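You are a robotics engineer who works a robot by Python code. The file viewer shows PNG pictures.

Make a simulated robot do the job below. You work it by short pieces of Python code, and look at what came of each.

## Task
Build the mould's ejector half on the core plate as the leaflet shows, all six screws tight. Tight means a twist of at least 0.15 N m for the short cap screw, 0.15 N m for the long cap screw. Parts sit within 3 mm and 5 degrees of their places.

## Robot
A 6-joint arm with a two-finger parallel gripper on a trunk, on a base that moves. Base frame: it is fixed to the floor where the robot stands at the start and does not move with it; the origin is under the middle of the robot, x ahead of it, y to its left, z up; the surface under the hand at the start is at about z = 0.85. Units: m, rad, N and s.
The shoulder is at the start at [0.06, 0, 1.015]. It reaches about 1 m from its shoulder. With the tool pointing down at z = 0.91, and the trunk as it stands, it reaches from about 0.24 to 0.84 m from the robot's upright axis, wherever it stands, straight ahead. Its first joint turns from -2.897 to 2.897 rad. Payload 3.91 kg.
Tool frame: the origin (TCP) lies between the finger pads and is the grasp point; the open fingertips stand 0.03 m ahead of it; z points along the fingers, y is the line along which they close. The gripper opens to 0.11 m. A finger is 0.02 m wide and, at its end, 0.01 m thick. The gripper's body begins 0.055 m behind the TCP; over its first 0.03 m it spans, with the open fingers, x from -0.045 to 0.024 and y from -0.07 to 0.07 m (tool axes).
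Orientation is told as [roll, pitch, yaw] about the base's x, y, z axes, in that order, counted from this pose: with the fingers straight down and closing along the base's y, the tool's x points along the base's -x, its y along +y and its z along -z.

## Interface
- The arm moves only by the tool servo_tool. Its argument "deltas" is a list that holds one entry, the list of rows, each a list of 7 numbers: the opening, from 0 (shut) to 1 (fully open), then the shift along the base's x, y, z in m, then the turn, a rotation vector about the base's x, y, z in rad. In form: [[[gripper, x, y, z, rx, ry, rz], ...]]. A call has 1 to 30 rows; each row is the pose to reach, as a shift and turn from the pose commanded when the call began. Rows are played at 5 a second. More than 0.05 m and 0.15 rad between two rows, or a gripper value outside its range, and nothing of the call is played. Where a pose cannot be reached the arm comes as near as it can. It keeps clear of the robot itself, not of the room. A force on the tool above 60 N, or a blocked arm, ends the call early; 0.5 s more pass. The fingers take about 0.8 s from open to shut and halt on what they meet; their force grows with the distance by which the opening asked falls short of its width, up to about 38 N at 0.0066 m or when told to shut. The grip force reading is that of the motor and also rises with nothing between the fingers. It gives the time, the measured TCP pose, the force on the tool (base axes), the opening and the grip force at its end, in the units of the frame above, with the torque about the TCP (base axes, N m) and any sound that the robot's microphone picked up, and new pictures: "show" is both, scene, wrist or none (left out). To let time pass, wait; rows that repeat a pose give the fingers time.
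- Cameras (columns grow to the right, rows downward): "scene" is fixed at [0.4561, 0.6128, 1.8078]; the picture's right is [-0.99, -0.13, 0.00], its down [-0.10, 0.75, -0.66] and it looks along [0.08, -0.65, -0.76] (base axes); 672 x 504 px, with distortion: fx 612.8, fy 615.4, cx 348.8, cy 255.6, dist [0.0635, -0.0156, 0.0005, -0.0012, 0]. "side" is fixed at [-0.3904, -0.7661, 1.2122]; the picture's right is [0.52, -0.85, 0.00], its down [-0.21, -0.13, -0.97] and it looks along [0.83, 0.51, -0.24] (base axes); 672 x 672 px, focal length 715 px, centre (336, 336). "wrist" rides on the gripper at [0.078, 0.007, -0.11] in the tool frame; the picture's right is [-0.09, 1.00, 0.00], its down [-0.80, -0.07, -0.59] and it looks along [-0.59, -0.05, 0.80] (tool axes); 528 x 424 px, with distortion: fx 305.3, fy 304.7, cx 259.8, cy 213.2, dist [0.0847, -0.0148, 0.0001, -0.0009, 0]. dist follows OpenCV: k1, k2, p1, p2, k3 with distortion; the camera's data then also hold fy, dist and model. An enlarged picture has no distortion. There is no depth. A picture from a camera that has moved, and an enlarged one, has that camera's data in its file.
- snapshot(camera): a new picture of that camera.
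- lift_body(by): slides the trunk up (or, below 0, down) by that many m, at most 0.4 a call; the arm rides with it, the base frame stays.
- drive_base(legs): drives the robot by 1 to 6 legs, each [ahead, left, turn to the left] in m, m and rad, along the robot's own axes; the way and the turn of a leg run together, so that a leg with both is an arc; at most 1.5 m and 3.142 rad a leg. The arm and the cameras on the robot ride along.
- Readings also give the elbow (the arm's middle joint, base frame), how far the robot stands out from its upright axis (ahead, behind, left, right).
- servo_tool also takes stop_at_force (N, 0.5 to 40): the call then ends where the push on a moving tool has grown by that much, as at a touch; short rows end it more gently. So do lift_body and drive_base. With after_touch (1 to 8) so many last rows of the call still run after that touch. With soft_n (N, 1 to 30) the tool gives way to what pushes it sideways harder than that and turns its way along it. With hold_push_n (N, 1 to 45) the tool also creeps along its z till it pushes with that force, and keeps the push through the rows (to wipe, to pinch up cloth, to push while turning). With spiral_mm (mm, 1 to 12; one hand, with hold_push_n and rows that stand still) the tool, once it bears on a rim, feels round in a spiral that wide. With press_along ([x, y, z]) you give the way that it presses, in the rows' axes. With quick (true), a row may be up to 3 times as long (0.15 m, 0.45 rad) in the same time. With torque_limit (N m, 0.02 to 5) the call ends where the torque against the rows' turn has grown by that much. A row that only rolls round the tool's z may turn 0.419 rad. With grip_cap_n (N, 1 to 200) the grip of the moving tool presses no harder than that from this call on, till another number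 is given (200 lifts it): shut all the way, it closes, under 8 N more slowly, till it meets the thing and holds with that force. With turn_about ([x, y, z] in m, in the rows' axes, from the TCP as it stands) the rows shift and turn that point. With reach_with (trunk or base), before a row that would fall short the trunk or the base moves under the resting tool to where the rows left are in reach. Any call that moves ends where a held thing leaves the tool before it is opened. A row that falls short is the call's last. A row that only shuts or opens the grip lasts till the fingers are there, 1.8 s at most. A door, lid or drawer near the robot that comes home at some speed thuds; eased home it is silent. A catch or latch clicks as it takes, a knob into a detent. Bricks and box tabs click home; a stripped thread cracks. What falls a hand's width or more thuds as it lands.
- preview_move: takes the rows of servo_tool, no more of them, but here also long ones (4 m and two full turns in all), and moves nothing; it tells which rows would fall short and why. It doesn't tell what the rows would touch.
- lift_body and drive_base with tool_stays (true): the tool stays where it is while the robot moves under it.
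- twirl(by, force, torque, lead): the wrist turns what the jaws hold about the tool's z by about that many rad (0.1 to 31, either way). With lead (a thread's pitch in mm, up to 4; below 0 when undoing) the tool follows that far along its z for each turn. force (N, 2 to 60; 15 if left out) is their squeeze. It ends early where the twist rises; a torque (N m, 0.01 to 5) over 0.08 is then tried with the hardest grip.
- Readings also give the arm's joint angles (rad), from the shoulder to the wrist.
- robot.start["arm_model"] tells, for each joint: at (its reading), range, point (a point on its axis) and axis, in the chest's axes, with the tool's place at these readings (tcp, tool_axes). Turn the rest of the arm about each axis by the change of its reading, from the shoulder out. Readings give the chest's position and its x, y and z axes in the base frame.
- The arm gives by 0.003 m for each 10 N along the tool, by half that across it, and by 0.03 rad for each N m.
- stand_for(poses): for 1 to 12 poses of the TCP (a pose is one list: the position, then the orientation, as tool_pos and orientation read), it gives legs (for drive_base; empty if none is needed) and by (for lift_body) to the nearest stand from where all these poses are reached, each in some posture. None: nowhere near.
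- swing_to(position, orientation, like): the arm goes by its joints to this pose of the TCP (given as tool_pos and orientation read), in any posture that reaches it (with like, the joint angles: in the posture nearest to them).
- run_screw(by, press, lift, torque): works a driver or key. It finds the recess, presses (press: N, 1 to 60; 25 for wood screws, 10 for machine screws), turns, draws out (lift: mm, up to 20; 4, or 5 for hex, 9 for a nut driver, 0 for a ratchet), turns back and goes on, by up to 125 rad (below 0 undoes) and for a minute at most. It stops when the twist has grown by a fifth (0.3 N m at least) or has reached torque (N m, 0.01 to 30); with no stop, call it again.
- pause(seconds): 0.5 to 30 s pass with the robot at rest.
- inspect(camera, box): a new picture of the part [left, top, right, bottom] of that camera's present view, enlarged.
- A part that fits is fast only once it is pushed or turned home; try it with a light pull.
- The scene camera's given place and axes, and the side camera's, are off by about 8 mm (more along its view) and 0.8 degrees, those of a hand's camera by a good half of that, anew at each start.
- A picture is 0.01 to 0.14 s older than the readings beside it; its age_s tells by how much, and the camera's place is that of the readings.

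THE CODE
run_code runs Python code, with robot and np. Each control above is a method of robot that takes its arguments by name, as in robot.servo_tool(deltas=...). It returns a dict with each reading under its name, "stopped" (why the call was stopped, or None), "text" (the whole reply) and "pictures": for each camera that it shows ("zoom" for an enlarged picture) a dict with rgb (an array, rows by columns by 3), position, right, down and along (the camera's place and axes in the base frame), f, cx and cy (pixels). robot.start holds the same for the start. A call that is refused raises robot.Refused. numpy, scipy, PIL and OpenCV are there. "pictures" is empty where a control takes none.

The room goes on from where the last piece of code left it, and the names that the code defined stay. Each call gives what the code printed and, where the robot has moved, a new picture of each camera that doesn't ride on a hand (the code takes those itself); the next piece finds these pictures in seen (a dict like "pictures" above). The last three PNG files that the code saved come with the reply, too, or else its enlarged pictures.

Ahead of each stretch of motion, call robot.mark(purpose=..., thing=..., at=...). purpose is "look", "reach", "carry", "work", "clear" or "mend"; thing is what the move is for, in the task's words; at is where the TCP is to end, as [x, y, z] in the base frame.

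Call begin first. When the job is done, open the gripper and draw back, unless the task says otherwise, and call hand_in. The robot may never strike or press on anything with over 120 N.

Request:
begin()

```text
The code runs in /workdir/runs/start0.
clock: 0.0
tool_pos: [0.2065, -0.2953, 1.2487]
orientation: [0.0, -0.001, 0.0]
contact_force: [0.4, 0.0, 0.2]
moment: [-0.01, 0.0, 0.05]
finger_gap: 0.11
finger_force: 0.1
joint angles: [0.911, 0.019, 0.0, 1.393, 0.0, 1.73, -0.911]
elbow: [0.0351, 0.0333, 1.4472]
trunk travel left (down, up): [-0.43, 0.11]
robot x, y, heading: [-0.0006, -0.0002, -0.002]
stands out: [0.307, 0.28, 0.28, 0.365]
chest position: [-0.0013, -0.0007, 1.0149]
chest axes: [[1.0, 0.0, 0.0002], [0.0, 1.0, 0.0006], [-0.0002, -0.0006, 1.0]]
at 0 s; pictures: scene, side
```

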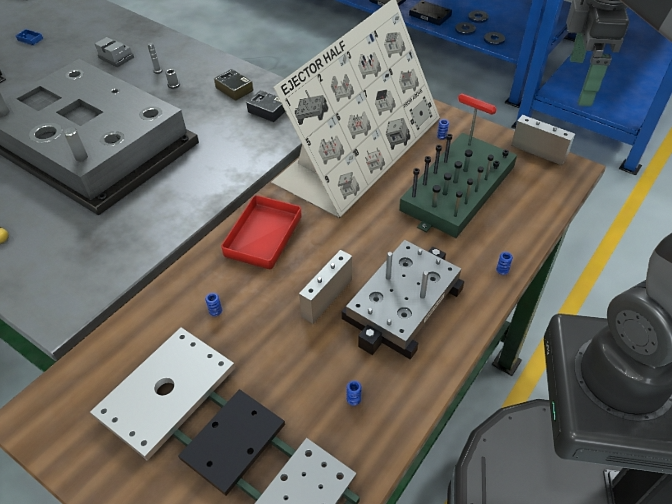

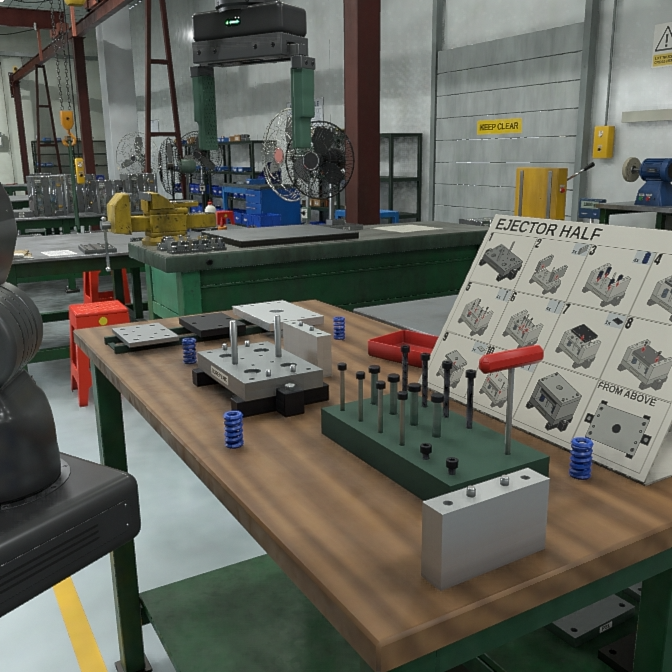

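```python
import numpy as np, cv2, json
from PIL import Image
print(robot.start.keys())
print({k:v for k,v in robot.start.items() if k not in('pictures','text')})
def save(p,name):
    Image.fromarray(np.asarray(p['rgb']).astype(np.uint8)).save(name)
r=robot.inspect(camera='side',box=[430,200,672,480]); print(r['text']); save(r['pictures']['zoom'],'a.png'); print(r['pictures']['zoom']['rgb'].shape)
r=robot.inspect(camera='scene',box=[265,0,455,220]); save(r['pictures']['zoom'],'b.png')
r=robot.snapshot(camera='wrist'); print(r['text']); save(r['pictures']['wrist'],'c.png')
print({k:v for k,v in r['pictures']['wrist'].items() if k!='rgb'})
```

```text
dict_keys(['stopped', 'text', 'clock', 'tool_pos', 'orientation', 'contact_force', 'moment', 'finger_gap', 'finger_force', 'joint angles', 'elbow', 'trunk travel left (down, up)', 'robot x, y, heading', 'stands out', 'chest position', 'chest axes', 'pictures', 'arm_model'])
{'stopped': None, 'clock': 0.0, 'tool_pos': [0.2065, -0.2953, 1.2487], 'orientation': [0.0, -0.001, 0.0], 'contact_force': [0.4, 0.0, 0.2], 'moment': [-0.01, 0.0, 0.05], 'finger_gap': 0.11, 'finger_force': 0.1, 'joint angles': [0.911, 0.019, 0.0, 1.393, 0.0, 1.73, -0.911], 'elbow': [0.0351, 0.0333, 1.4472], 'trunk travel left (down, up)': [-0.43, 0.11], 'robot x, y, heading': [-0.0006, -0.0002, -0.002], 'stands out': [0.307, 0.28, 0.28, 0.365], 'chest position': [-0.0013, -0.0007, 1.0149], 'chest axes': [[1.0, 0.0, 0.0002], [0.0, 1.0, 0.0006], [-0.0002, -0.0006, 1.0]], 'arm_model': {'at': [0.91036, 0.01955, 0.0, 1.39295, 0.0, 1.72927, -0.91036], 'range': [[-2.86234, 2.86234], [-1.46608, 2.05949], [0.0, 0.0], [0.03491, 2.6529], [-2.86234, 2.86234], [-2.00713, 2.00713], [-3.00197, 3.00197]], 'point': [[0.0602, 0.0005, -0.1799], [0.0602, 0.0006, 0.0001], [0.0618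, -0.0014, 0.1291], [0.0348, 0.0337, 0.431], [0.1094, -0.0624, 0.3998], [0.2062, -0.2933, 0.4386], [0.2062, -0.2933, 0.3686]], 'axis': [[-0.0002, -0.0006, -1.0], [0.7898, 0.6134, -0.0005], [0.0, 0.0, 0.0], [0.7898, 0.6134, -0.0005], [0.6058, -0.7798, 0.1581], [0.7898, 0.6134, -0.0006], [-0.0003, -0.0006, -1.0]], 'slides': [False, False, False, False, False, False, False], 'tcp': [0.2062, -0.2934, 0.2336], 'tool_axes': [[-1.0, 0.0001, 0.0003], [0.0001, 1.0, -0.0006], [-0.0003, -0.0006, -1.0]]}}
2.40 times; it has an f, cx and cy of its own
(672, 672, 3)
taken
{'position': array([ 0.1276, -0.2891,  1.3598]), 'right': array([0.088 , 0.9961, 0.0011]), 'down': array([ 0.8012, -0.0715,  0.5941]), 'along': array([ 0.5919, -0.0513, -0.8044]), 'f': 305.3, 'cx': 259.8, 'cy': 213.2, 'fy': 304.7, 'dist': array([ 0.0847, -0.0148,  0.0001, -0.0009,  0.    ]), 'model': 'radial', 'age_s': 0.024}
at 0 s; pictures: a.png, b.png, c.png
```

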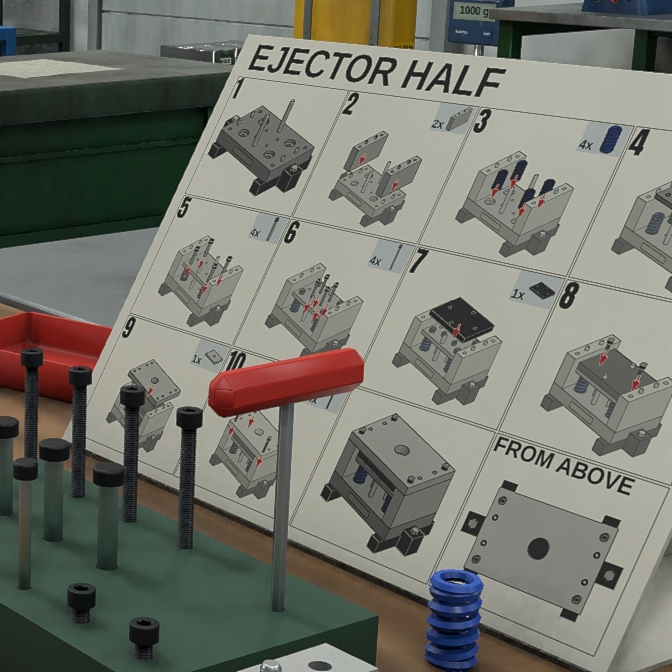

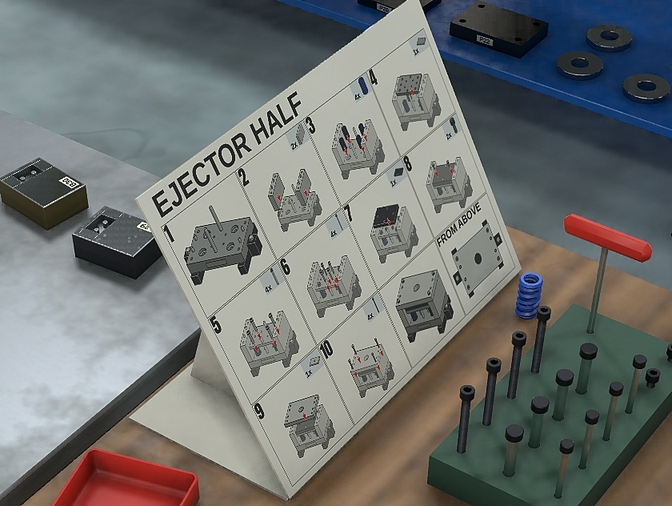

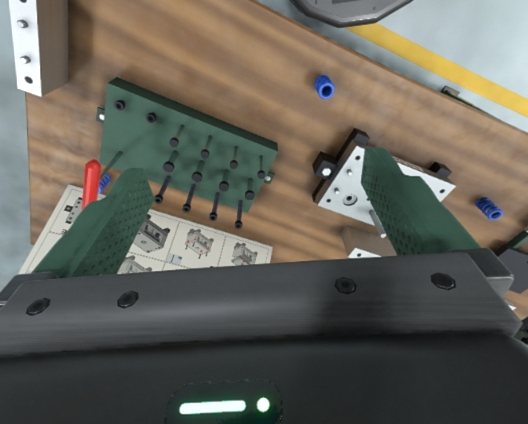

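```python
def zoom(cam,box,name=None):
    r=robot.inspect(camera=cam,box=[int(b) for b in box]); p=r['pictures']['zoom']
    if name: save(p,name)
    return p
zoom('side',[480,225,592,337],'a.png')
zoom('side',[560,230,672,342],'b.png')
zoom('side',[440,320,552,432],'c.png')
```

```text
at 0 s; pictures: a.png, b.png, c.png
```

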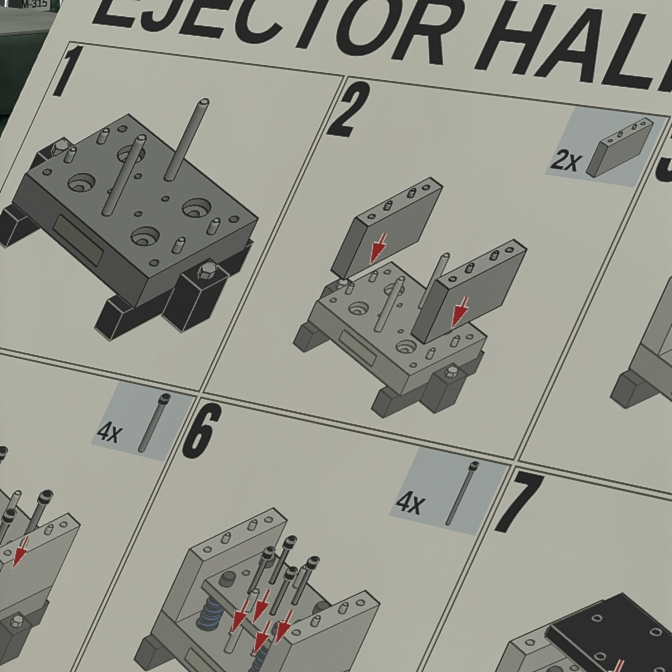

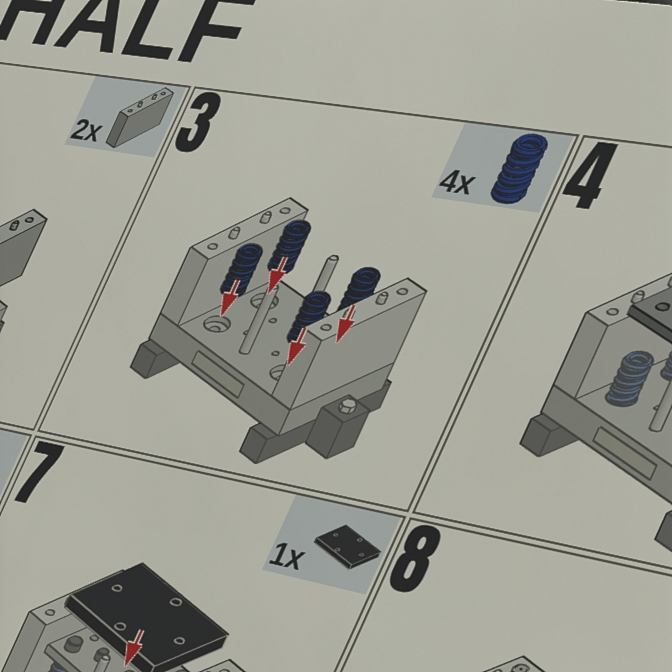

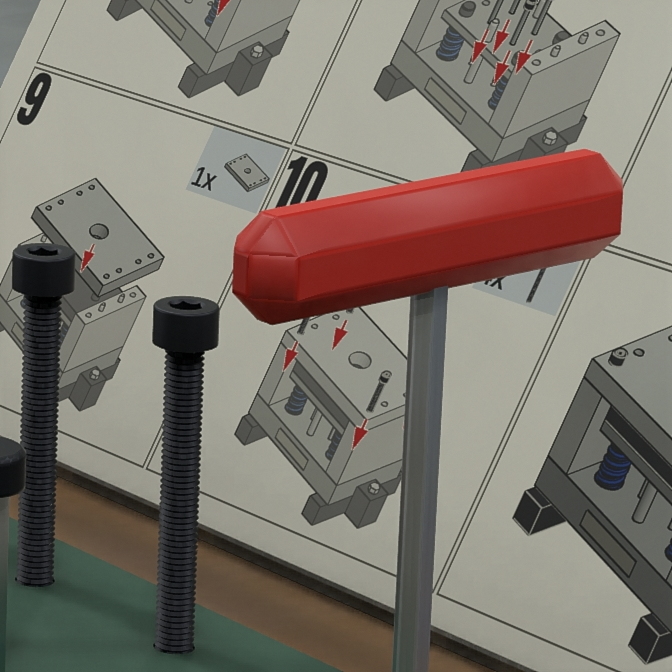

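```python
zoom('side',[560,300,672,412],'a.png')
zoom('side',[520,355,672,470],'b.png')
zoom('scene',[350,15,440,105],'c.png')
```

```text
at 0 s; pictures: a.png, b.png, c.png
```

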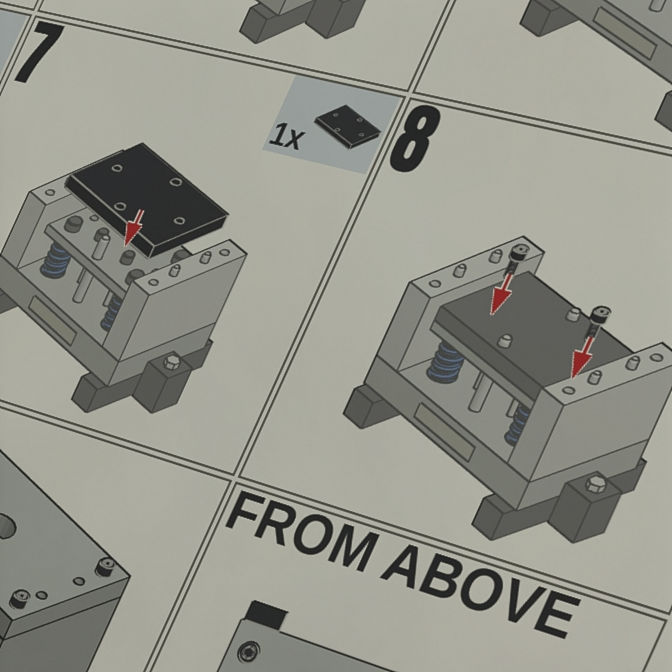

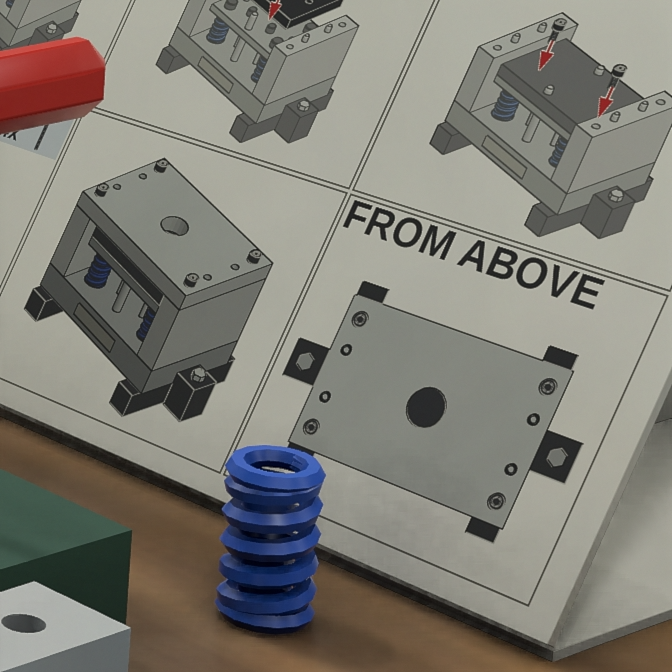

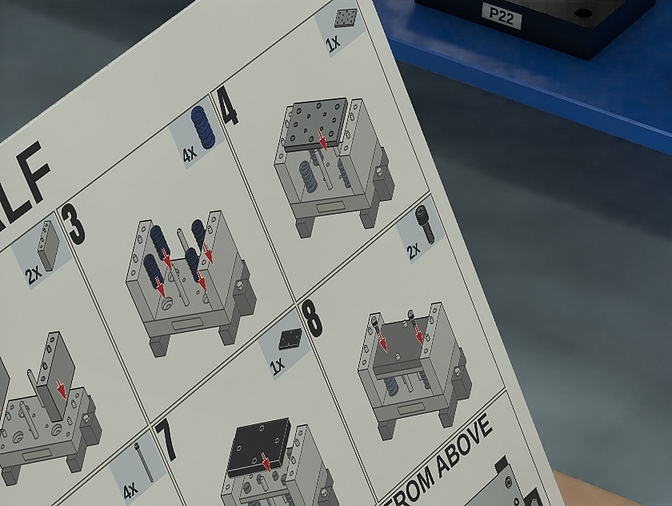

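```python
zoom('scene',[290,225,480,365],'a.png')
zoom('scene',[85,315,365,504],'b.png')
zoom('scene',[390,85,590,240],'c.png')
```

```text
at 0 s; pictures: a.png, b.png, c.png
```

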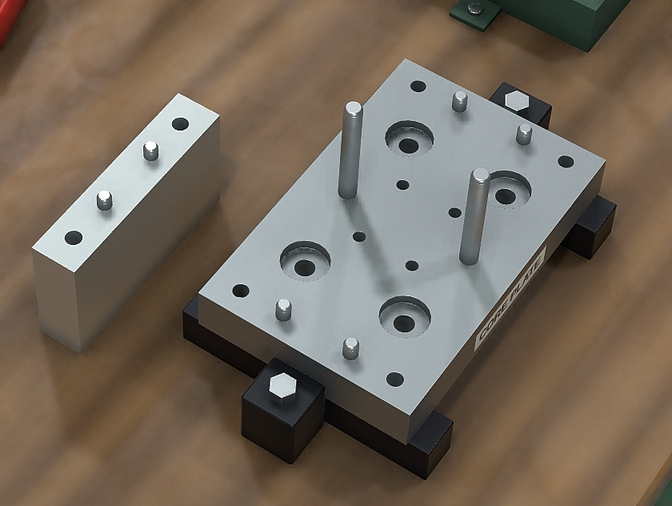

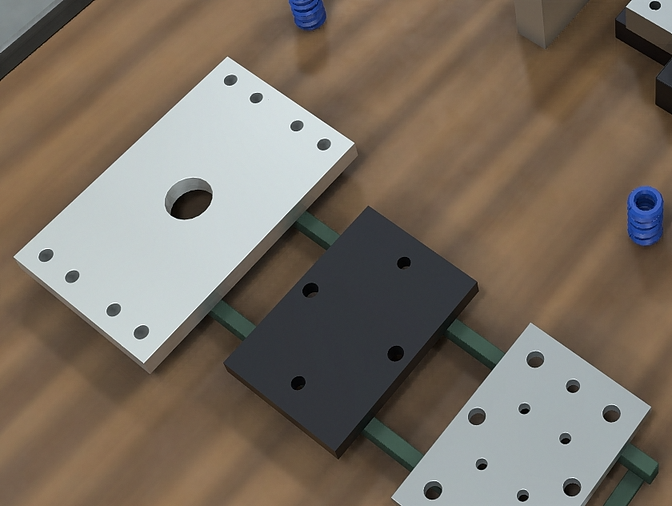

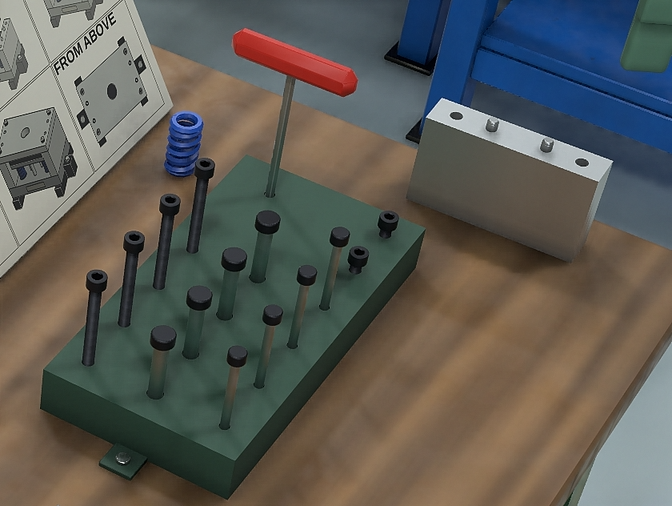

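```python
def ray(p,u,v):
    f=p['f']; fy=p.get('fy',f)
    K=np.array([[f,0,p['cx']],[0,fy,p['cy']],[0,0,1.]])
    d=np.array(p.get('dist',np.zeros(5)),float) if p.get('dist',None) is not None else np.zeros(5)
    x,y=cv2.undistortPoints(np.array([[[u,v]]],float),K,d)[0,0]
    r=np.array(p['right'])*x+np.array(p['down'])*y+np.array(p['along'])
    return np.array(p['position'],float), r/np.linalg.norm(r)
def proj(p,X):
    X=np.atleast_2d(np.array(X,float))-np.array(p['position'])
    x=X@np.array(p['right']);y=X@np.array(p['down']);z=X@np.array(p['along'])
    x=x/z;y=y/z
    d=p.get('dist',None)
    if d is not None:
        k1,k2,p1,p2,k3=d; r2=x*x+y*y; g=1+k1*r2+k2*r2*r2+k3*r2**3
        x,y=x*g+2*p1*x*y+p2*(r2+2*x*x), y*g+p1*(r2+2*y*y)+2*p2*x*y
    return np.squeeze(np.stack([x*p['f']+p['cx'],y*p.get('fy',p['f'])+p['cy']],1))
def onz(p,u,v,z):
    o,r=ray(p,u,v); return o+r*(z-o[2])/r[2]
def tri(obs):
    A=np.zeros((3,3));b=np.zeros(3)
    R=[ray(*o) for o in obs]
    for o,r in R:
        M=np.eye(3)-np.outer(r,r);A+=M;b+=M@o
    X=np.linalg.solve(A,b)
    return X,[float(np.linalg.norm(np.cross(X-o,r))) for o,r in R]
np.set_printoptions(precision=4,suppress=True,linewidth=160)
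sc0=robot.start['pictures']['scene']; sd0=robot.start['pictures']['side']
for p in (sc0,sd0): print({k:v for k,v in p.items() if k!='rgb'})
zs1=zoom('side',[185,295,345,455],'a.png')
zs2=zoom('side',[310,325,560,575],'b.png')
zs3=zoom('side',[90,270,270,390],'c.png')
print({k:v for k,v in zs1.items() if k!='rgb'})
```

```text
{'position': array([0.4561, 0.6128, 1.8078]), 'right': array([-0.9919, -0.1274,  0.    ]), 'down': array([-0.0962,  0.7493, -0.6551]), 'along': array([ 0.0834, -0.6498, -0.7555]), 'f': 612.8, 'cx': 348.8, 'cy': 255.6, 'fy': 615.4, 'dist': array([ 0.0635, -0.0156,  0.0005, -0.0012,  0.    ]), 'model': 'radial', 'age_s': 0.047}
{'position': array([-0.3904, -0.7661,  1.2122]), 'right': array([ 0.5237, -0.8519,  0.    ]), 'down': array([-0.2057, -0.1265, -0.9704]), 'along': array([ 0.8267,  0.5082, -0.2415]), 'f': 715.0, 'cx': 336.0, 'cy': 336.0, 'age_s': 0.043}
{'position': array([-0.3904, -0.7661,  1.2122]), 'right': array([ 0.5237, -0.8519,  0.    ]), 'down': array([-0.2057, -0.1265, -0.9704]), 'along': array([ 0.8267,  0.5082, -0.2415]), 'f': 3003.2, 'cx': 634.2, 'cy': 172.2, 'age_s': 0.043}
at 0 s; pictures: a.png, b.png, c.png
```

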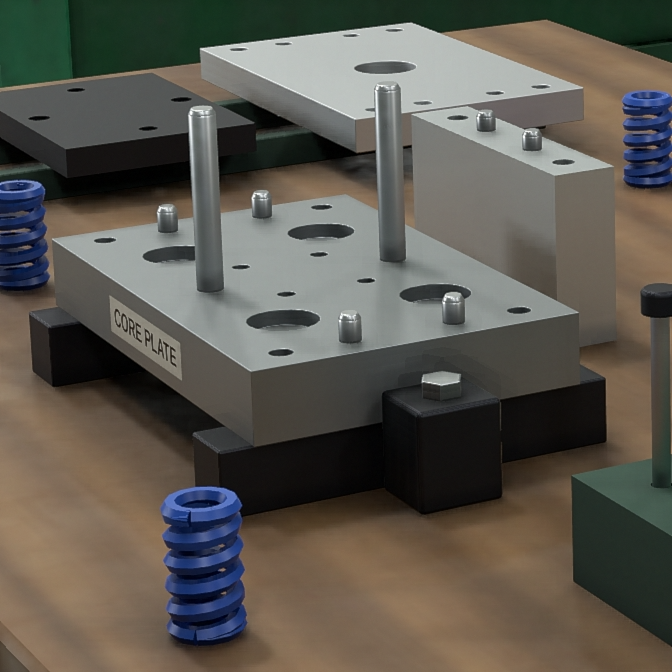

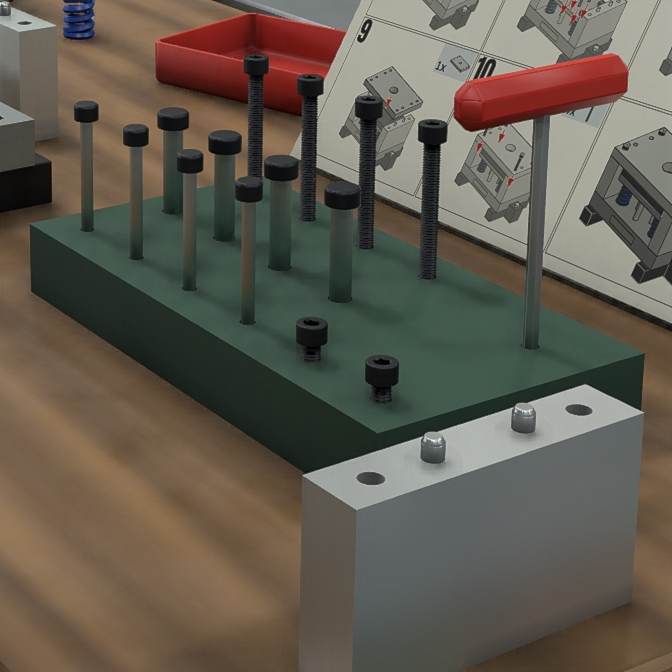

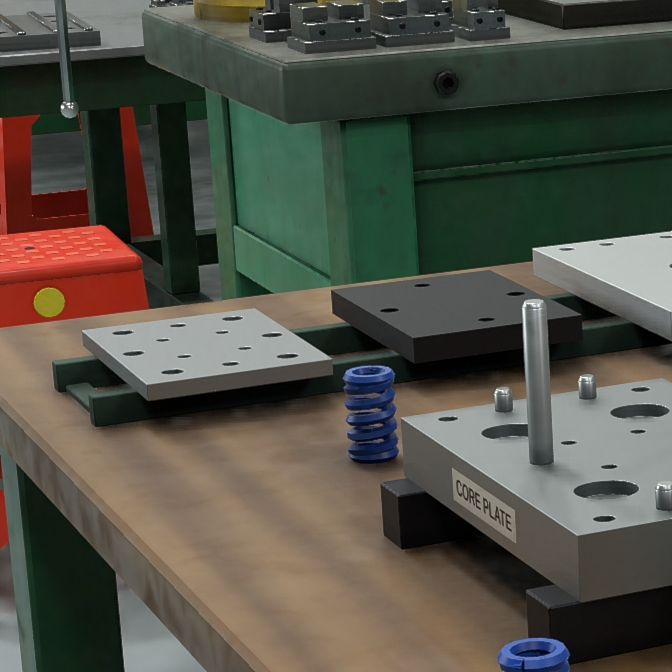

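```python
zc1=zoom('scene',[335,228,475,358],'a.png')
zw1=zoom('wrist',[300,115,470,265],'b.png')
zw2=zoom('wrist',[80,60,290,240],'c.png')
w0=robot.snapshot(camera='wrist')['pictures']['wrist']
for p in (zc1,zw1,zw2): print(p['rgb'].shape,{k:v for k,v in p.items() if k!='rgb'})
```

```text
(506, 672, 3) {'position': array([0.4561, 0.6128, 1.8078]), 'right': array([-0.9919, -0.1274,  0.    ]), 'down': array([-0.0962,  0.7493, -0.6551]), 'along': array([ 0.0834, -0.6498, -0.7555]), 'f': 2397.6, 'cx': 116.5, 'cy': 107.3, 'age_s': 0.047}
(425, 528, 3) {'position': array([ 0.1276, -0.2891,  1.3598]), 'right': array([0.088 , 0.9961, 0.0011]), 'down': array([ 0.8012, -0.0715,  0.5941]), 'along': array([ 0.5919, -0.0513, -0.8044]), 'f': 869.6, 'cx': -82.5, 'cy': 277.6, 'age_s': 0.024}
(425, 528, 3) {'position': array([ 0.1276, -0.2891,  1.3598]), 'right': array([0.088 , 0.9961, 0.0011]), 'down': array([ 0.8012, -0.0715,  0.5941]), 'along': array([ 0.5919, -0.0513, -0.8044]), 'f': 731.8, 'cx': 437.3, 'cy': 360.6, 'age_s': 0.024}
at 0 s; pictures: a.png, b.png, c.png
```

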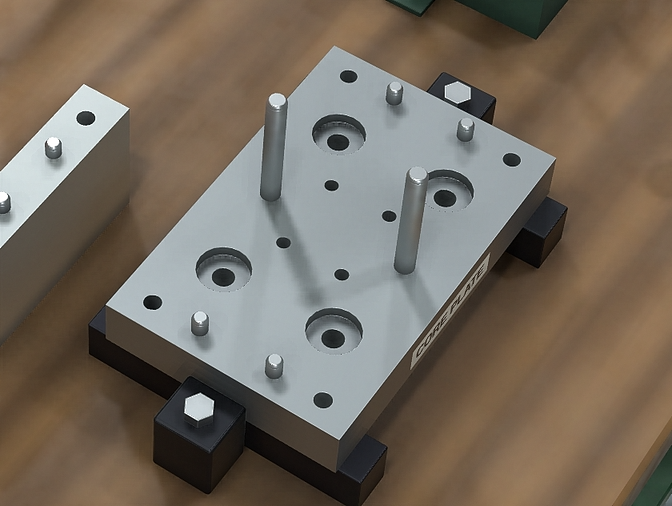

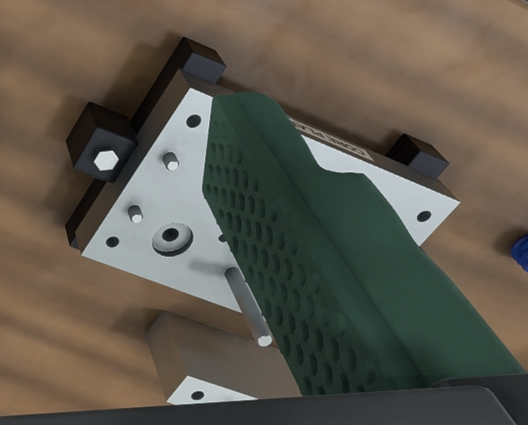

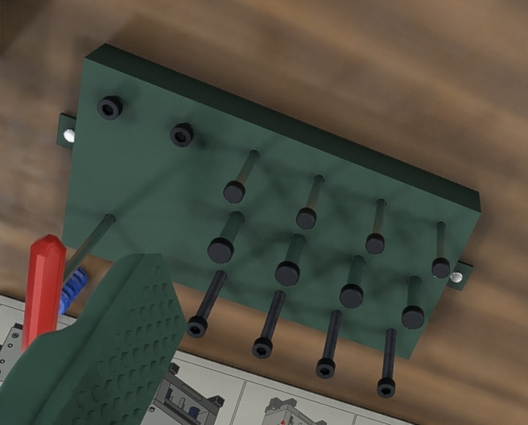

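```python
zc2=zoom('scene',[395,120,520,240],'a.png')
zc3=zoom('scene',[500,20,640,170],'b.png')
zs4=zoom('side',[175,20,335,180],'c.png')
```

```text
at 0 s; pictures: a.png, b.png, c.png
```

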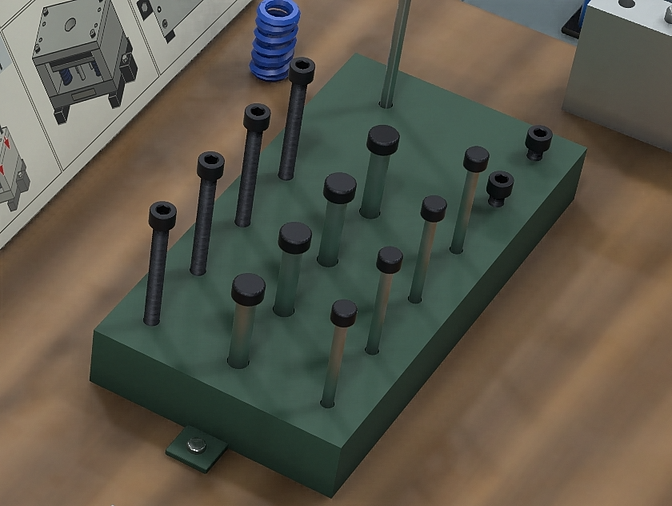

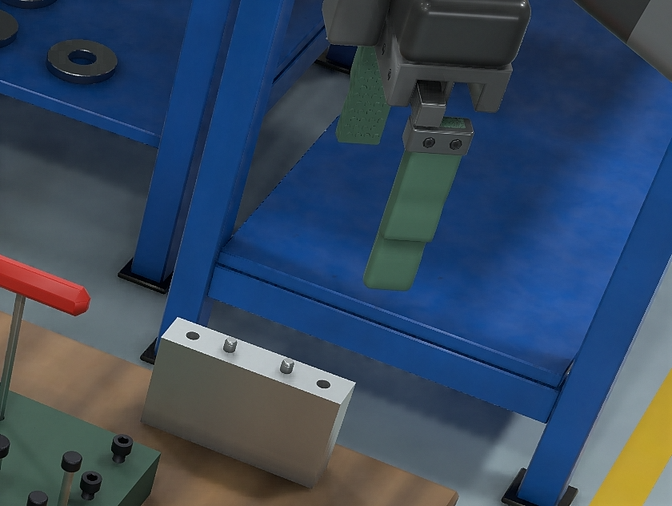

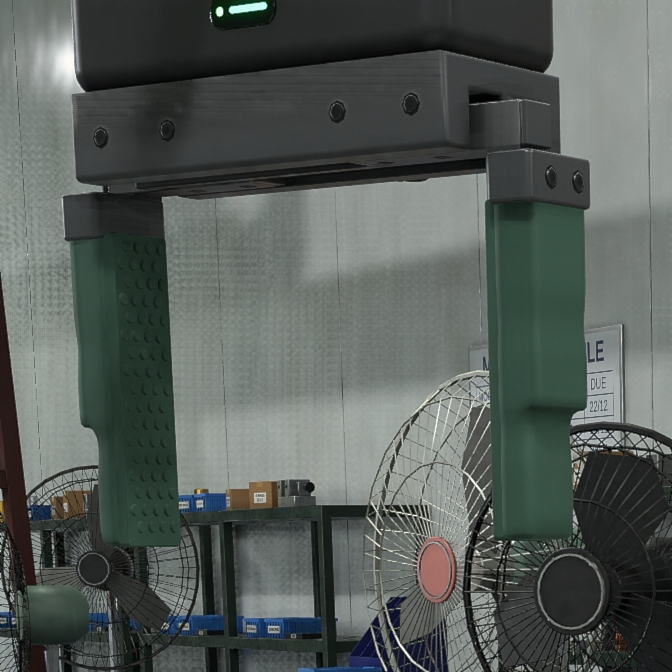

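```python
zs5=zoom('side',[405,445,565,605],'a.png')
zw3=zoom('wrist',[0,0,130,110],'b.png')
zw4=zoom('wrist',[90,110,440,300],'c.png')
```

```text
at 0 s; pictures: a.png, b.png, c.png
```

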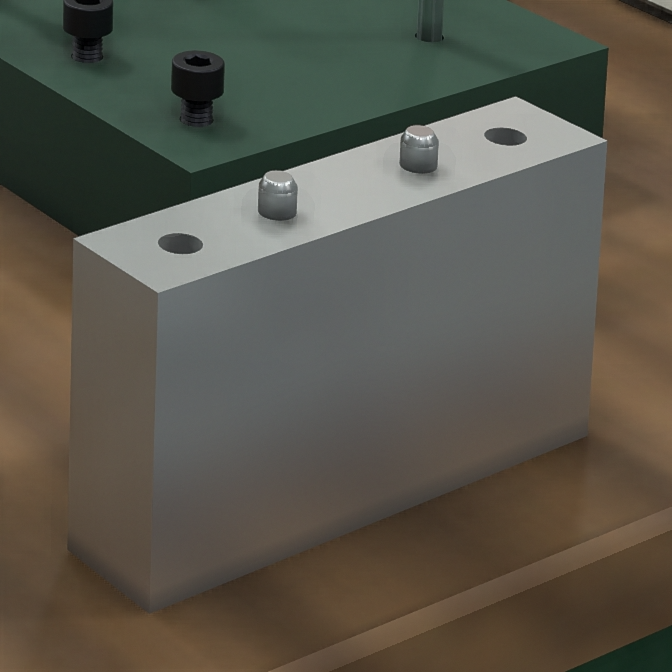

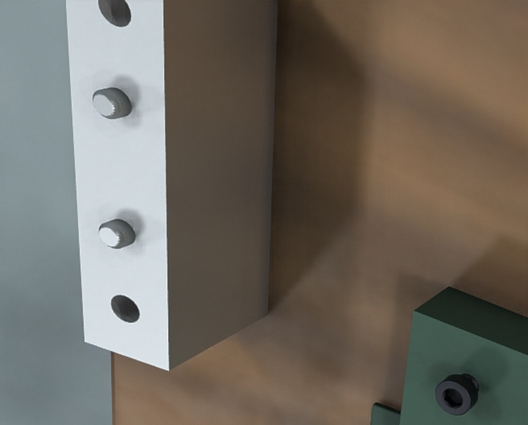

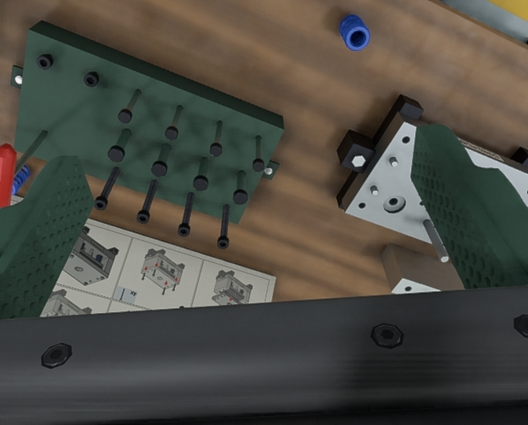

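```python
from scipy.spatial.transform import Rotation as Rot
from scipy.optimize import least_squares
R0=np.diag([-1.,1,-1])
def Rtool(ori): return Rot.from_euler('xyz',ori).as_matrix()@R0
st=robot.start
T0=(np.array(st['tool_pos']),Rtool(st['orientation']))
print(T0[1].T@(w0['position']-T0[0]), [T0[1].T@w0[k] for k in('right','down','along')])
for p in (sc0,zc1,zc2,zc3): p['cam']='scene'
for p in (sd0,zs1,zs2,zs3,zs4,zs5): p['cam']='side'
for p in (w0,zw1,zw2,zw3,zw4): p['cam']='wrist'; p['T']=T0
def blob(p,u,v,r=9,dark=True,it=3):
    g=cv2.cvtColor(np.asarray(p['rgb']).astype(np.uint8),cv2.COLOR_RGB2GRAY).astype(float)
    for _ in range(it):
        yy,xx=np.mgrid[0:g.shape[0],0:g.shape[1]]
        d=np.hypot(xx-u,yy-v); m=d<r; ring=(d>=r)&(d<r+2)
        bg=np.median(g[ring]); fg=np.percentile(g[m],8 if dark else 92)
        w=np.clip((g-bg)/(fg-bg),0,1); w=np.clip((w-0.15)/0.3,0,1)*m
        u,v=(w*xx).sum()/w.sum(),(w*yy).sum()/w.sum()
    return u,v
OBS=[]
def add(p,d,s=1.0,ref=None):
    for k,(u,v) in d.items():
        if ref: 
            u2,v2=blob(p,u,v,ref); 
            if np.hypot(u2-u,v2-v)>2: print('moved',k,u,v,u2,v2)
            u,v=u2,v2
        OBS.append((p,k,u,v,s))
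add(zc1,dict(cBR=(334,46),cFR=(556,158),cFL=(339,440),cBL=(106,305),gB=(277,100),gF=(417,174),hexR=(457,92),hexL=(199,406)),1.5)
add(zc1,dict(hBR=(348.5,76.5),hFR=(511.5,160),hBL=(152.5,302.5),hFL=(323.5,400.5),eBR=(331.5,185.5),eFR=(389,216.5),eBL=(283.5,242.5),eFL=(341.5,274.5)),0.5,13)
add(zs1,dict(cFR=(252,372),cFL=(52,239),cBR=(578,311),cBL=(346,194),gF=(202,108),gB=(387,84),hexR=(442,378)),1.5)
add(zs1,dict(hFR=(281,352.5),hBR=(519,310),hFL=(105,240),hBL=(321,207),eFR=(286,294),eBR=(366,280),eFL=(241,267),eBL=(319,254)),0.8)
add(zw1,dict(cFR=(191,88),cBR=(82,255),cFL=(460,202),hexR=(106,160),gB=(264,340)),1.5)
add(zw1,dict(hFR=(194,121),hBR=(112,242),hFL=(424,216)),0.5,10)
# rack
add(zc2,dict(rk1=(356,53),rk2=(587,149),rk3=(339,447),rk4=(94,331),L1=(162,210),L2=(210,160),L3=(257,112),L4=(302,65),S1=(500,179),S2=(539,134),
   P1=(248,285),P2=(295,233),P3=(340,183),P4=(383,135),E1=(343,309),E2=(390,256),E3=(434,204),E4=(477,155),keyb=(386,104)),1.5)
add(zs2,dict(rk2=(378,433),rk3=(30,224),rk1=(644,353),L1=(256,58),L2=(310,78),L3=(369,99),L4=(433,124),S1=(311,322),S2=(381,361),
   P1=(173,112),P2=(225,135),P3=(281,160),P4=(342,186),E1=(86,105),E2=(135,128),E3=(190,153),E4=(249,181),keyb=(531,346)),1.5)
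add(zw2,dict(rk2=(85,58),rk3=(481,211),rk4=(409,359),L1=(386,390),L2=(325,371),L3=(261,350),L4=(196,329),S1=(181,136),S2=(109,109),
   P1=(413,319),P2=(351,297),P3=(287,275),P4=(220,252),E1=(441,269),E2=(375,245),E3=(306,219),E4=(233,194)),1.5)
# far spacer (A)
add(zc3,dict(aH1=(193,335.5),aH2=(323.5,384),aC1=(177,317),aC2=(355,383),aC3=(342,402),aC4=(162,335),aB4=(141,422),aB3=(311,487)),1.2)
add(zs5,dict(aH1=(505.5,136),aH2=(180.5,243.5),aC1=(606,141),aC2=(158,293),aC3=(75,239),aC4=(517,96)),1.2)
add(zw3,dict(aH1=(125,308.5),aH2=(114.5,10),aC1=(85,342),aC4=(169,371),aB4=(268,314)),1.5)
# bolts on the hand
add(zs4,dict(b1=(100,137),b2=(167,130),b3=(337,111),b4=(410,104)),1.5)
add(w0,dict(b1=(443,281),b2=(346,285),b3=(127,299),b4=(38,306)),1.5)
def corrected(p,C):
    c=C[p['cam']]; q=dict(p)
    if p['cam']=='wrist':
        Rt=p['T'][1]; dp=Rt@c[:3]; dR=Rot.from_rotvec(Rt@c[3:]).as_matrix()
    else: dp=c[:3]; dR=Rot.from_rotvec(c[3:]).as_matrix()
    q['position']=np.array(p['position'])+dp
    for k in('right','down','along'): q[k]=dR@np.array(p[k])
    return q
CAL={k:np.zeros(6) for k in('scene','side','wrist')}
names=sorted({o[1] for o in OBS})
PT={n:tri([(o[0],o[2],o[3]) for o in OBS if o[1]==n])[0] if sum(o[1]==n for o in OBS)>1 else None for n in names}
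names=[n for n in names if PT[n] is not None]
flat=[['cBR','cFR','cFL','cBL','hBR','hFR','hBL','hFL','eBR','eFR','eBL','eFL'],['rk1','rk2','rk3','rk4','keyb'],['L1','L2','L3','L4'],['P1','P2','P3','P4'],['E1','E2','E3','E4'],['aH1','aH2','aC1','aC2','aC3','aC4']]
def unpack(x):
    C={k:x[6*i:6*i+6] for i,k in enumerate(('scene','side','wrist'))}
    P={n:x[18+3*i:21+3*i] for i,n in enumerate(names)}
    return C,P
def res(x):
    C,P=unpack(x); r=[]; cache={}
    for p,k,u,v,s in OBS:
        if k not in P: continue
        if id(p) not in cache: cache[id(p)]=corrected(p,C)
        r+=list((proj(cache[id(p)],P[k])-[u,v])/s)
    for k,f in(('scene',1),('side',1),('wrist',.55)):
        r+=list(C[k][:3]/(0.006*f))+list(C[k][3:]/(0.009*f))
    for g in flat:
        z=np.array([P[n][2] for n in g]); r+=list((z-z.mean())/0.0002)
    B=[T0[1].T@(P['b%d'%i]-T0[0]) for i in(1,2,3,4)]
    r+=[(B[0][1]+B[3][1])/0.0005,(B[1][1]+B[2][1])/0.0005]+[(b[0]-0.024)/0.001 for b in B]+[(b[2]-B[0][2])/0.0002 for b in B[1:]]+[(b[0]-B[0][0])/0.0002 for b in B[1:]]
    return np.array(r)
x0=np.concatenate([np.zeros(18)]+[PT[n] for n in names])
sol=least_squares(res,x0,x_scale=0.001,loss='soft_l1')
CAL,PT=unpack(sol.x); print(sol.cost,len(sol.fun),CAL)
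for n in names: print(n,PT[n],[np.round(proj(corrected(o[0],CAL),PT[n])-o[2:4],1).tolist() for o in OBS if o[1]==n])
print([T0[1].T@(PT['b%d'%i]-T0[0]) for i in(1,2,3,4)])
cov=np.linalg.inv(sol.jac.T@sol.jac); sd=np.sqrt(np.diag(cov)); print(sd[:18], sd[18+3*names.index('hFR'):][:3])
```

```text
[ 0.0788  0.0062 -0.1112] [array([-0.088 ,  0.9961, -0.001 ]), array([-0.8018, -0.0715, -0.5933]), array([-0.5911, -0.0513,  0.805 ])]
moved eFR 389 216.5 393.05686229598007 216.5600241329152
23.441632914792073 301 {'scene': array([ 0.0016, -0.0048, -0.0122,  0.0047, -0.0028,  0.006 ]), 'side': array([-0.0095, -0.0067,  0.0018,  0.008 ,  0.0122,  0.0053]), 'wrist': array([ 0.0022,  0.0049, -0.0012,  0.0038, -0.0069,  0.0032])}
E1 [ 0.3615 -0.3041  0.9478] [[0.6, -0.4], [-0.2, 0.1], [0.3, 1.3]]
E2 [ 0.34   -0.344   0.9478] [[0.2, -0.5], [-0.2, 0.6], [0.4, 0.6]]
E3 [ 0.3189 -0.3843  0.9478] [[0.2, -0.2], [-0.5, 1.0], [-0.1, 1.5]]
E4 [ 0.2977 -0.4244  0.9478] [[-0.3, -0.8], [-0.3, 0.9], [0.4, -0.0]]
L1 [ 0.4503 -0.3517  0.9569] [[0.4, 0.6], [0.2, -0.5], [-0.3, 0.5]]
L2 [ 0.4292 -0.3916  0.957 ] [[0.3, 0.5], [0.3, -0.3], [-0.0, 0.2]]
L3 [ 0.4078 -0.4318  0.957 ] [[0.2, -0.0], [0.0, 0.9], [0.3, 0.7]]
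L4 [ 0.3866 -0.4717  0.9569] [[0.0, 0.5], [-0.3, -0.1], [-0.8, 0.5]]
P1 [ 0.4059 -0.3277  0.936 ] [[0.3, -0.4], [-0.3, 0.3], [0.1, 0.9]]
P2 [ 0.3845 -0.3679  0.936 ] [[0.4, -0.4], [-0.3, 0.4], [0.1, 1.3]]
P3 [ 0.3633 -0.4078  0.936 ] [[0.3, -0.1], [-0.3, 0.3], [-0.1, 1.0]]
P4 [ 0.3424 -0.4477  0.936 ] [[0.2, 0.1], [-0.1, 1.3], [0.1, 1.1]]
S1 [ 0.2766 -0.4641  0.8999] [[0.8, 0.3], [0.0, 0.2], [-0.1, 1.3]]
S2 [ 0.2555 -0.5039  0.8997] [[0.4, -0.1], [-0.2, 0.3], [-0.0, 0.8]]
aB4 [ 0.2306 -0.5914  0.8478] [[-0.4, -0.5], [0.2, -0.5]]
aC1 [ 0.2188 -0.6159  0.9202] [[0.5, -0.1], [0.4, -0.8], [0.5, -0.9]]
aC2 [ 0.1056 -0.5588  0.9202] [[0.6, -0.5], [0.0, -0.4]]
aC3 [ 0.1173 -0.5352  0.9203] [[-0.8, 1.4], [0.0, 0.6]]
aC4 [ 0.2311 -0.5921  0.9202] [[-1.3, 1.6], [-0.1, -0.1], [-0.8, -0.3]]
aH1 [ 0.2096 -0.5962  0.9202] [[-0.2, -0.1], [0.1, 0.0], [0.3, -0.4]]
aH2 [ 0.127  -0.5545  0.9202] [[-0.3, -0.1], [0.3, -0.2], [0.6, -1.0]]
b1 [ 0.1825 -0.2489  1.3144] [[0.5, 0.5], [0.1, 0.1]]
b2 [ 0.1825 -0.2698  1.3144] [[-0.4, 0.1], [-0.2, 0.3]]
b3 [ 0.1825 -0.3209  1.3144] [[-0.0, -0.0], [0.1, -0.2]]
b4 [ 0.1825 -0.3416  1.3144] [[0.0, -0.9], [-0.1, -0.4]]
cBL [ 0.5523 -0.0353  0.9004] [[-0.3, -0.7], [-0.6, -0.0]]
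cBR [ 0.4604 -0.209   0.9004] [[-0.4, -0.1], [-0.3, 0.1], [-0.5, -0.2]]
cFL [0.4407 0.0239 0.9004] [[-0.3, -0.3], [-0.2, -0.3], [0.1, -0.5]]
cFR [ 0.3487 -0.1502  0.9003] [[-0.5, -0.3], [-0.8, -1.3], [-1.2, -0.5]]
eBL [ 0.4746 -0.0817  0.9004] [[0.0, 0.1], [0.1, 0.0]]
eBR [ 0.4548 -0.119   0.9004] [[0.0, 0.1], [0.2, 0.1]]
eFL [ 0.4462 -0.0666  0.9004] [[0.1, 0.1], [0.2, -0.2]]
eFR [ 0.4245 -0.1041  0.9004] [[-0.3, -0.5], [-2.4, 0.9]]
gB [ 0.4833 -0.1104  0.9685] [[-0.0, -0.2], [0.0, 0.2], [0.2, 0.0]]
gF [ 0.4179 -0.0752  0.9686] [[-0.3, -0.5], [-0.4, 0.2]]
hBL [ 0.5312 -0.0393  0.9004] [[0.1, 0.2], [0.6, -0.3]]
hBR [ 0.4516 -0.1897  0.9004] [[0.1, 0.1], [0.2, -0.3], [0.0, -0.0]]
hFL [0.4494 0.0041 0.9004] [[-0.1, 0.0], [0.2, 0.0], [0.0, -0.2]]
hFR [ 0.3698 -0.1463  0.9004] [[-0.0, 0.1], [0.1, -0.3], [-0.0, -0.2]]
hexR [ 0.3969 -0.1943  0.8911] [[0.0, 0.2], [-0.1, -0.1], [-0.4, 0.2]]
keyb [ 0.3342 -0.5384  0.8838] [[-0.2, -0.1], [-0.1, 0.3]]
rk1 [ 0.351  -0.5809  0.8838] [[-0.0, -0.0], [-0.0, 0.1]]
rk2 [ 0.2273 -0.515   0.8837] [[-0.6, -0.8], [-0.5, -0.0], [-0.3, -0.3]]
rk3 [ 0.3543 -0.2753  0.8838] [[1.0, 0.9], [0.3, -0.0], [-0.3, 1.9]]
rk4 [ 0.478  -0.3405  0.8838] [[0.0, -0.1], [0.1, 0.0]]
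[array([ 0.0239,  0.0464, -0.0657]), array([ 0.0239,  0.0255, -0.0657]), array([ 0.0239, -0.0256, -0.0658]), array([ 0.0239, -0.0463, -0.0657])]
[0.0041 0.0071 0.0066 0.003  0.0028 0.0035 0.0051 0.0045 0.0034 0.0014 0.002  0.0038 0.0008 0.0004 0.0031 0.0018 0.0027 0.0035] [0.002  0.0016 0.0047]
at 0 s; pictures: none, as the robot has not moved
```

```python
def Z(cam,box,name=None):
    p=zoom(cam,box,name); p['cam']=cam
    if cam=='wrist': p['T']=curT
    return p
curT=T0
zc4=Z('scene',[85,320,245,465],'a.png')
zc5=Z('scene',[172,383,372,504],'b.png')
zs6=Z('side',[225,270,337,382],'c.png')
```

```text
at 0 s; pictures: a.png, b.png, c.png
```

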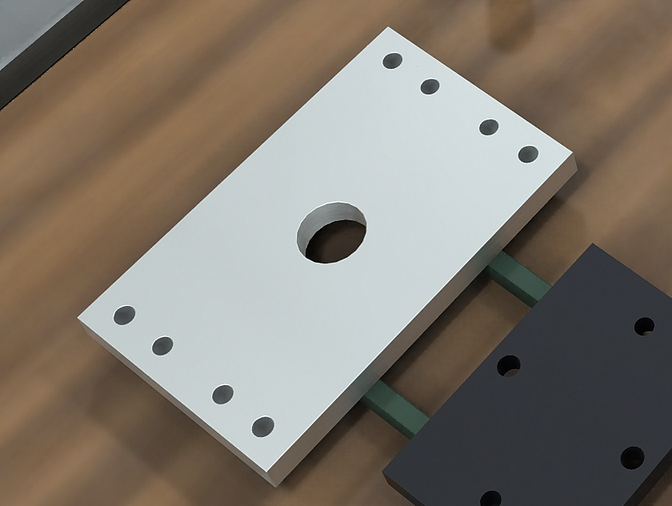

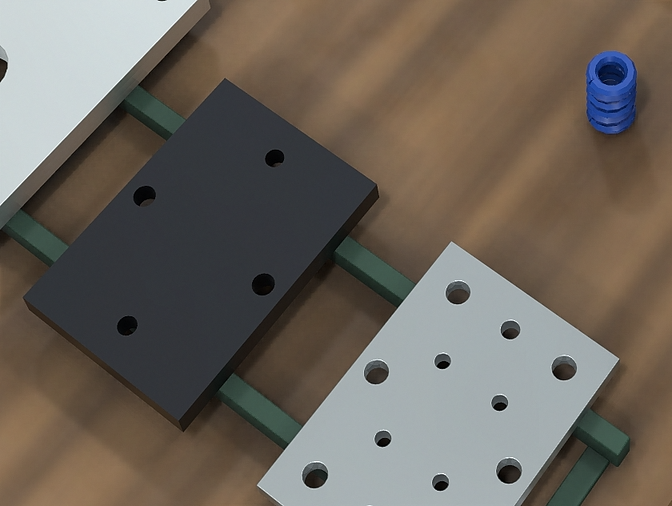

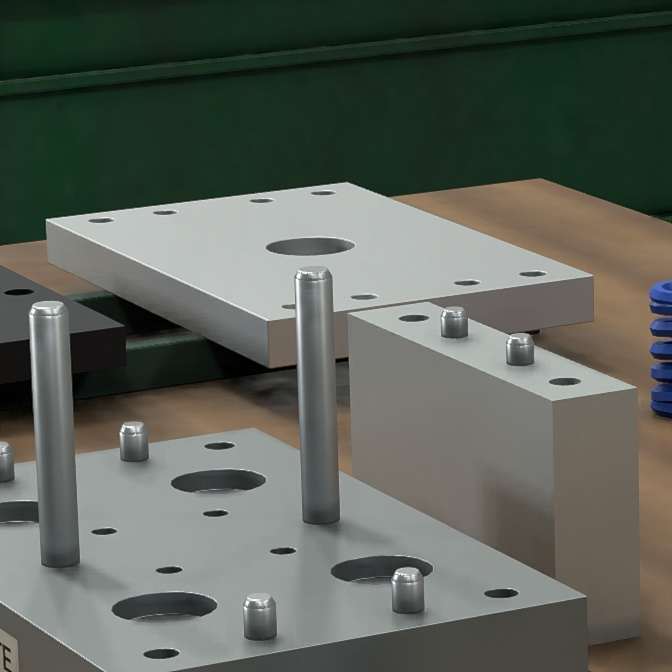

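```python
zs7=Z('side',[98,285,210,397],'a.png')
zs8=Z('side',[165,275,277,387],'b.png')
zc6=Z('scene',[275,240,387,330],'c.png')
```

```text
at 0 s; pictures: a.png, b.png, c.png
```

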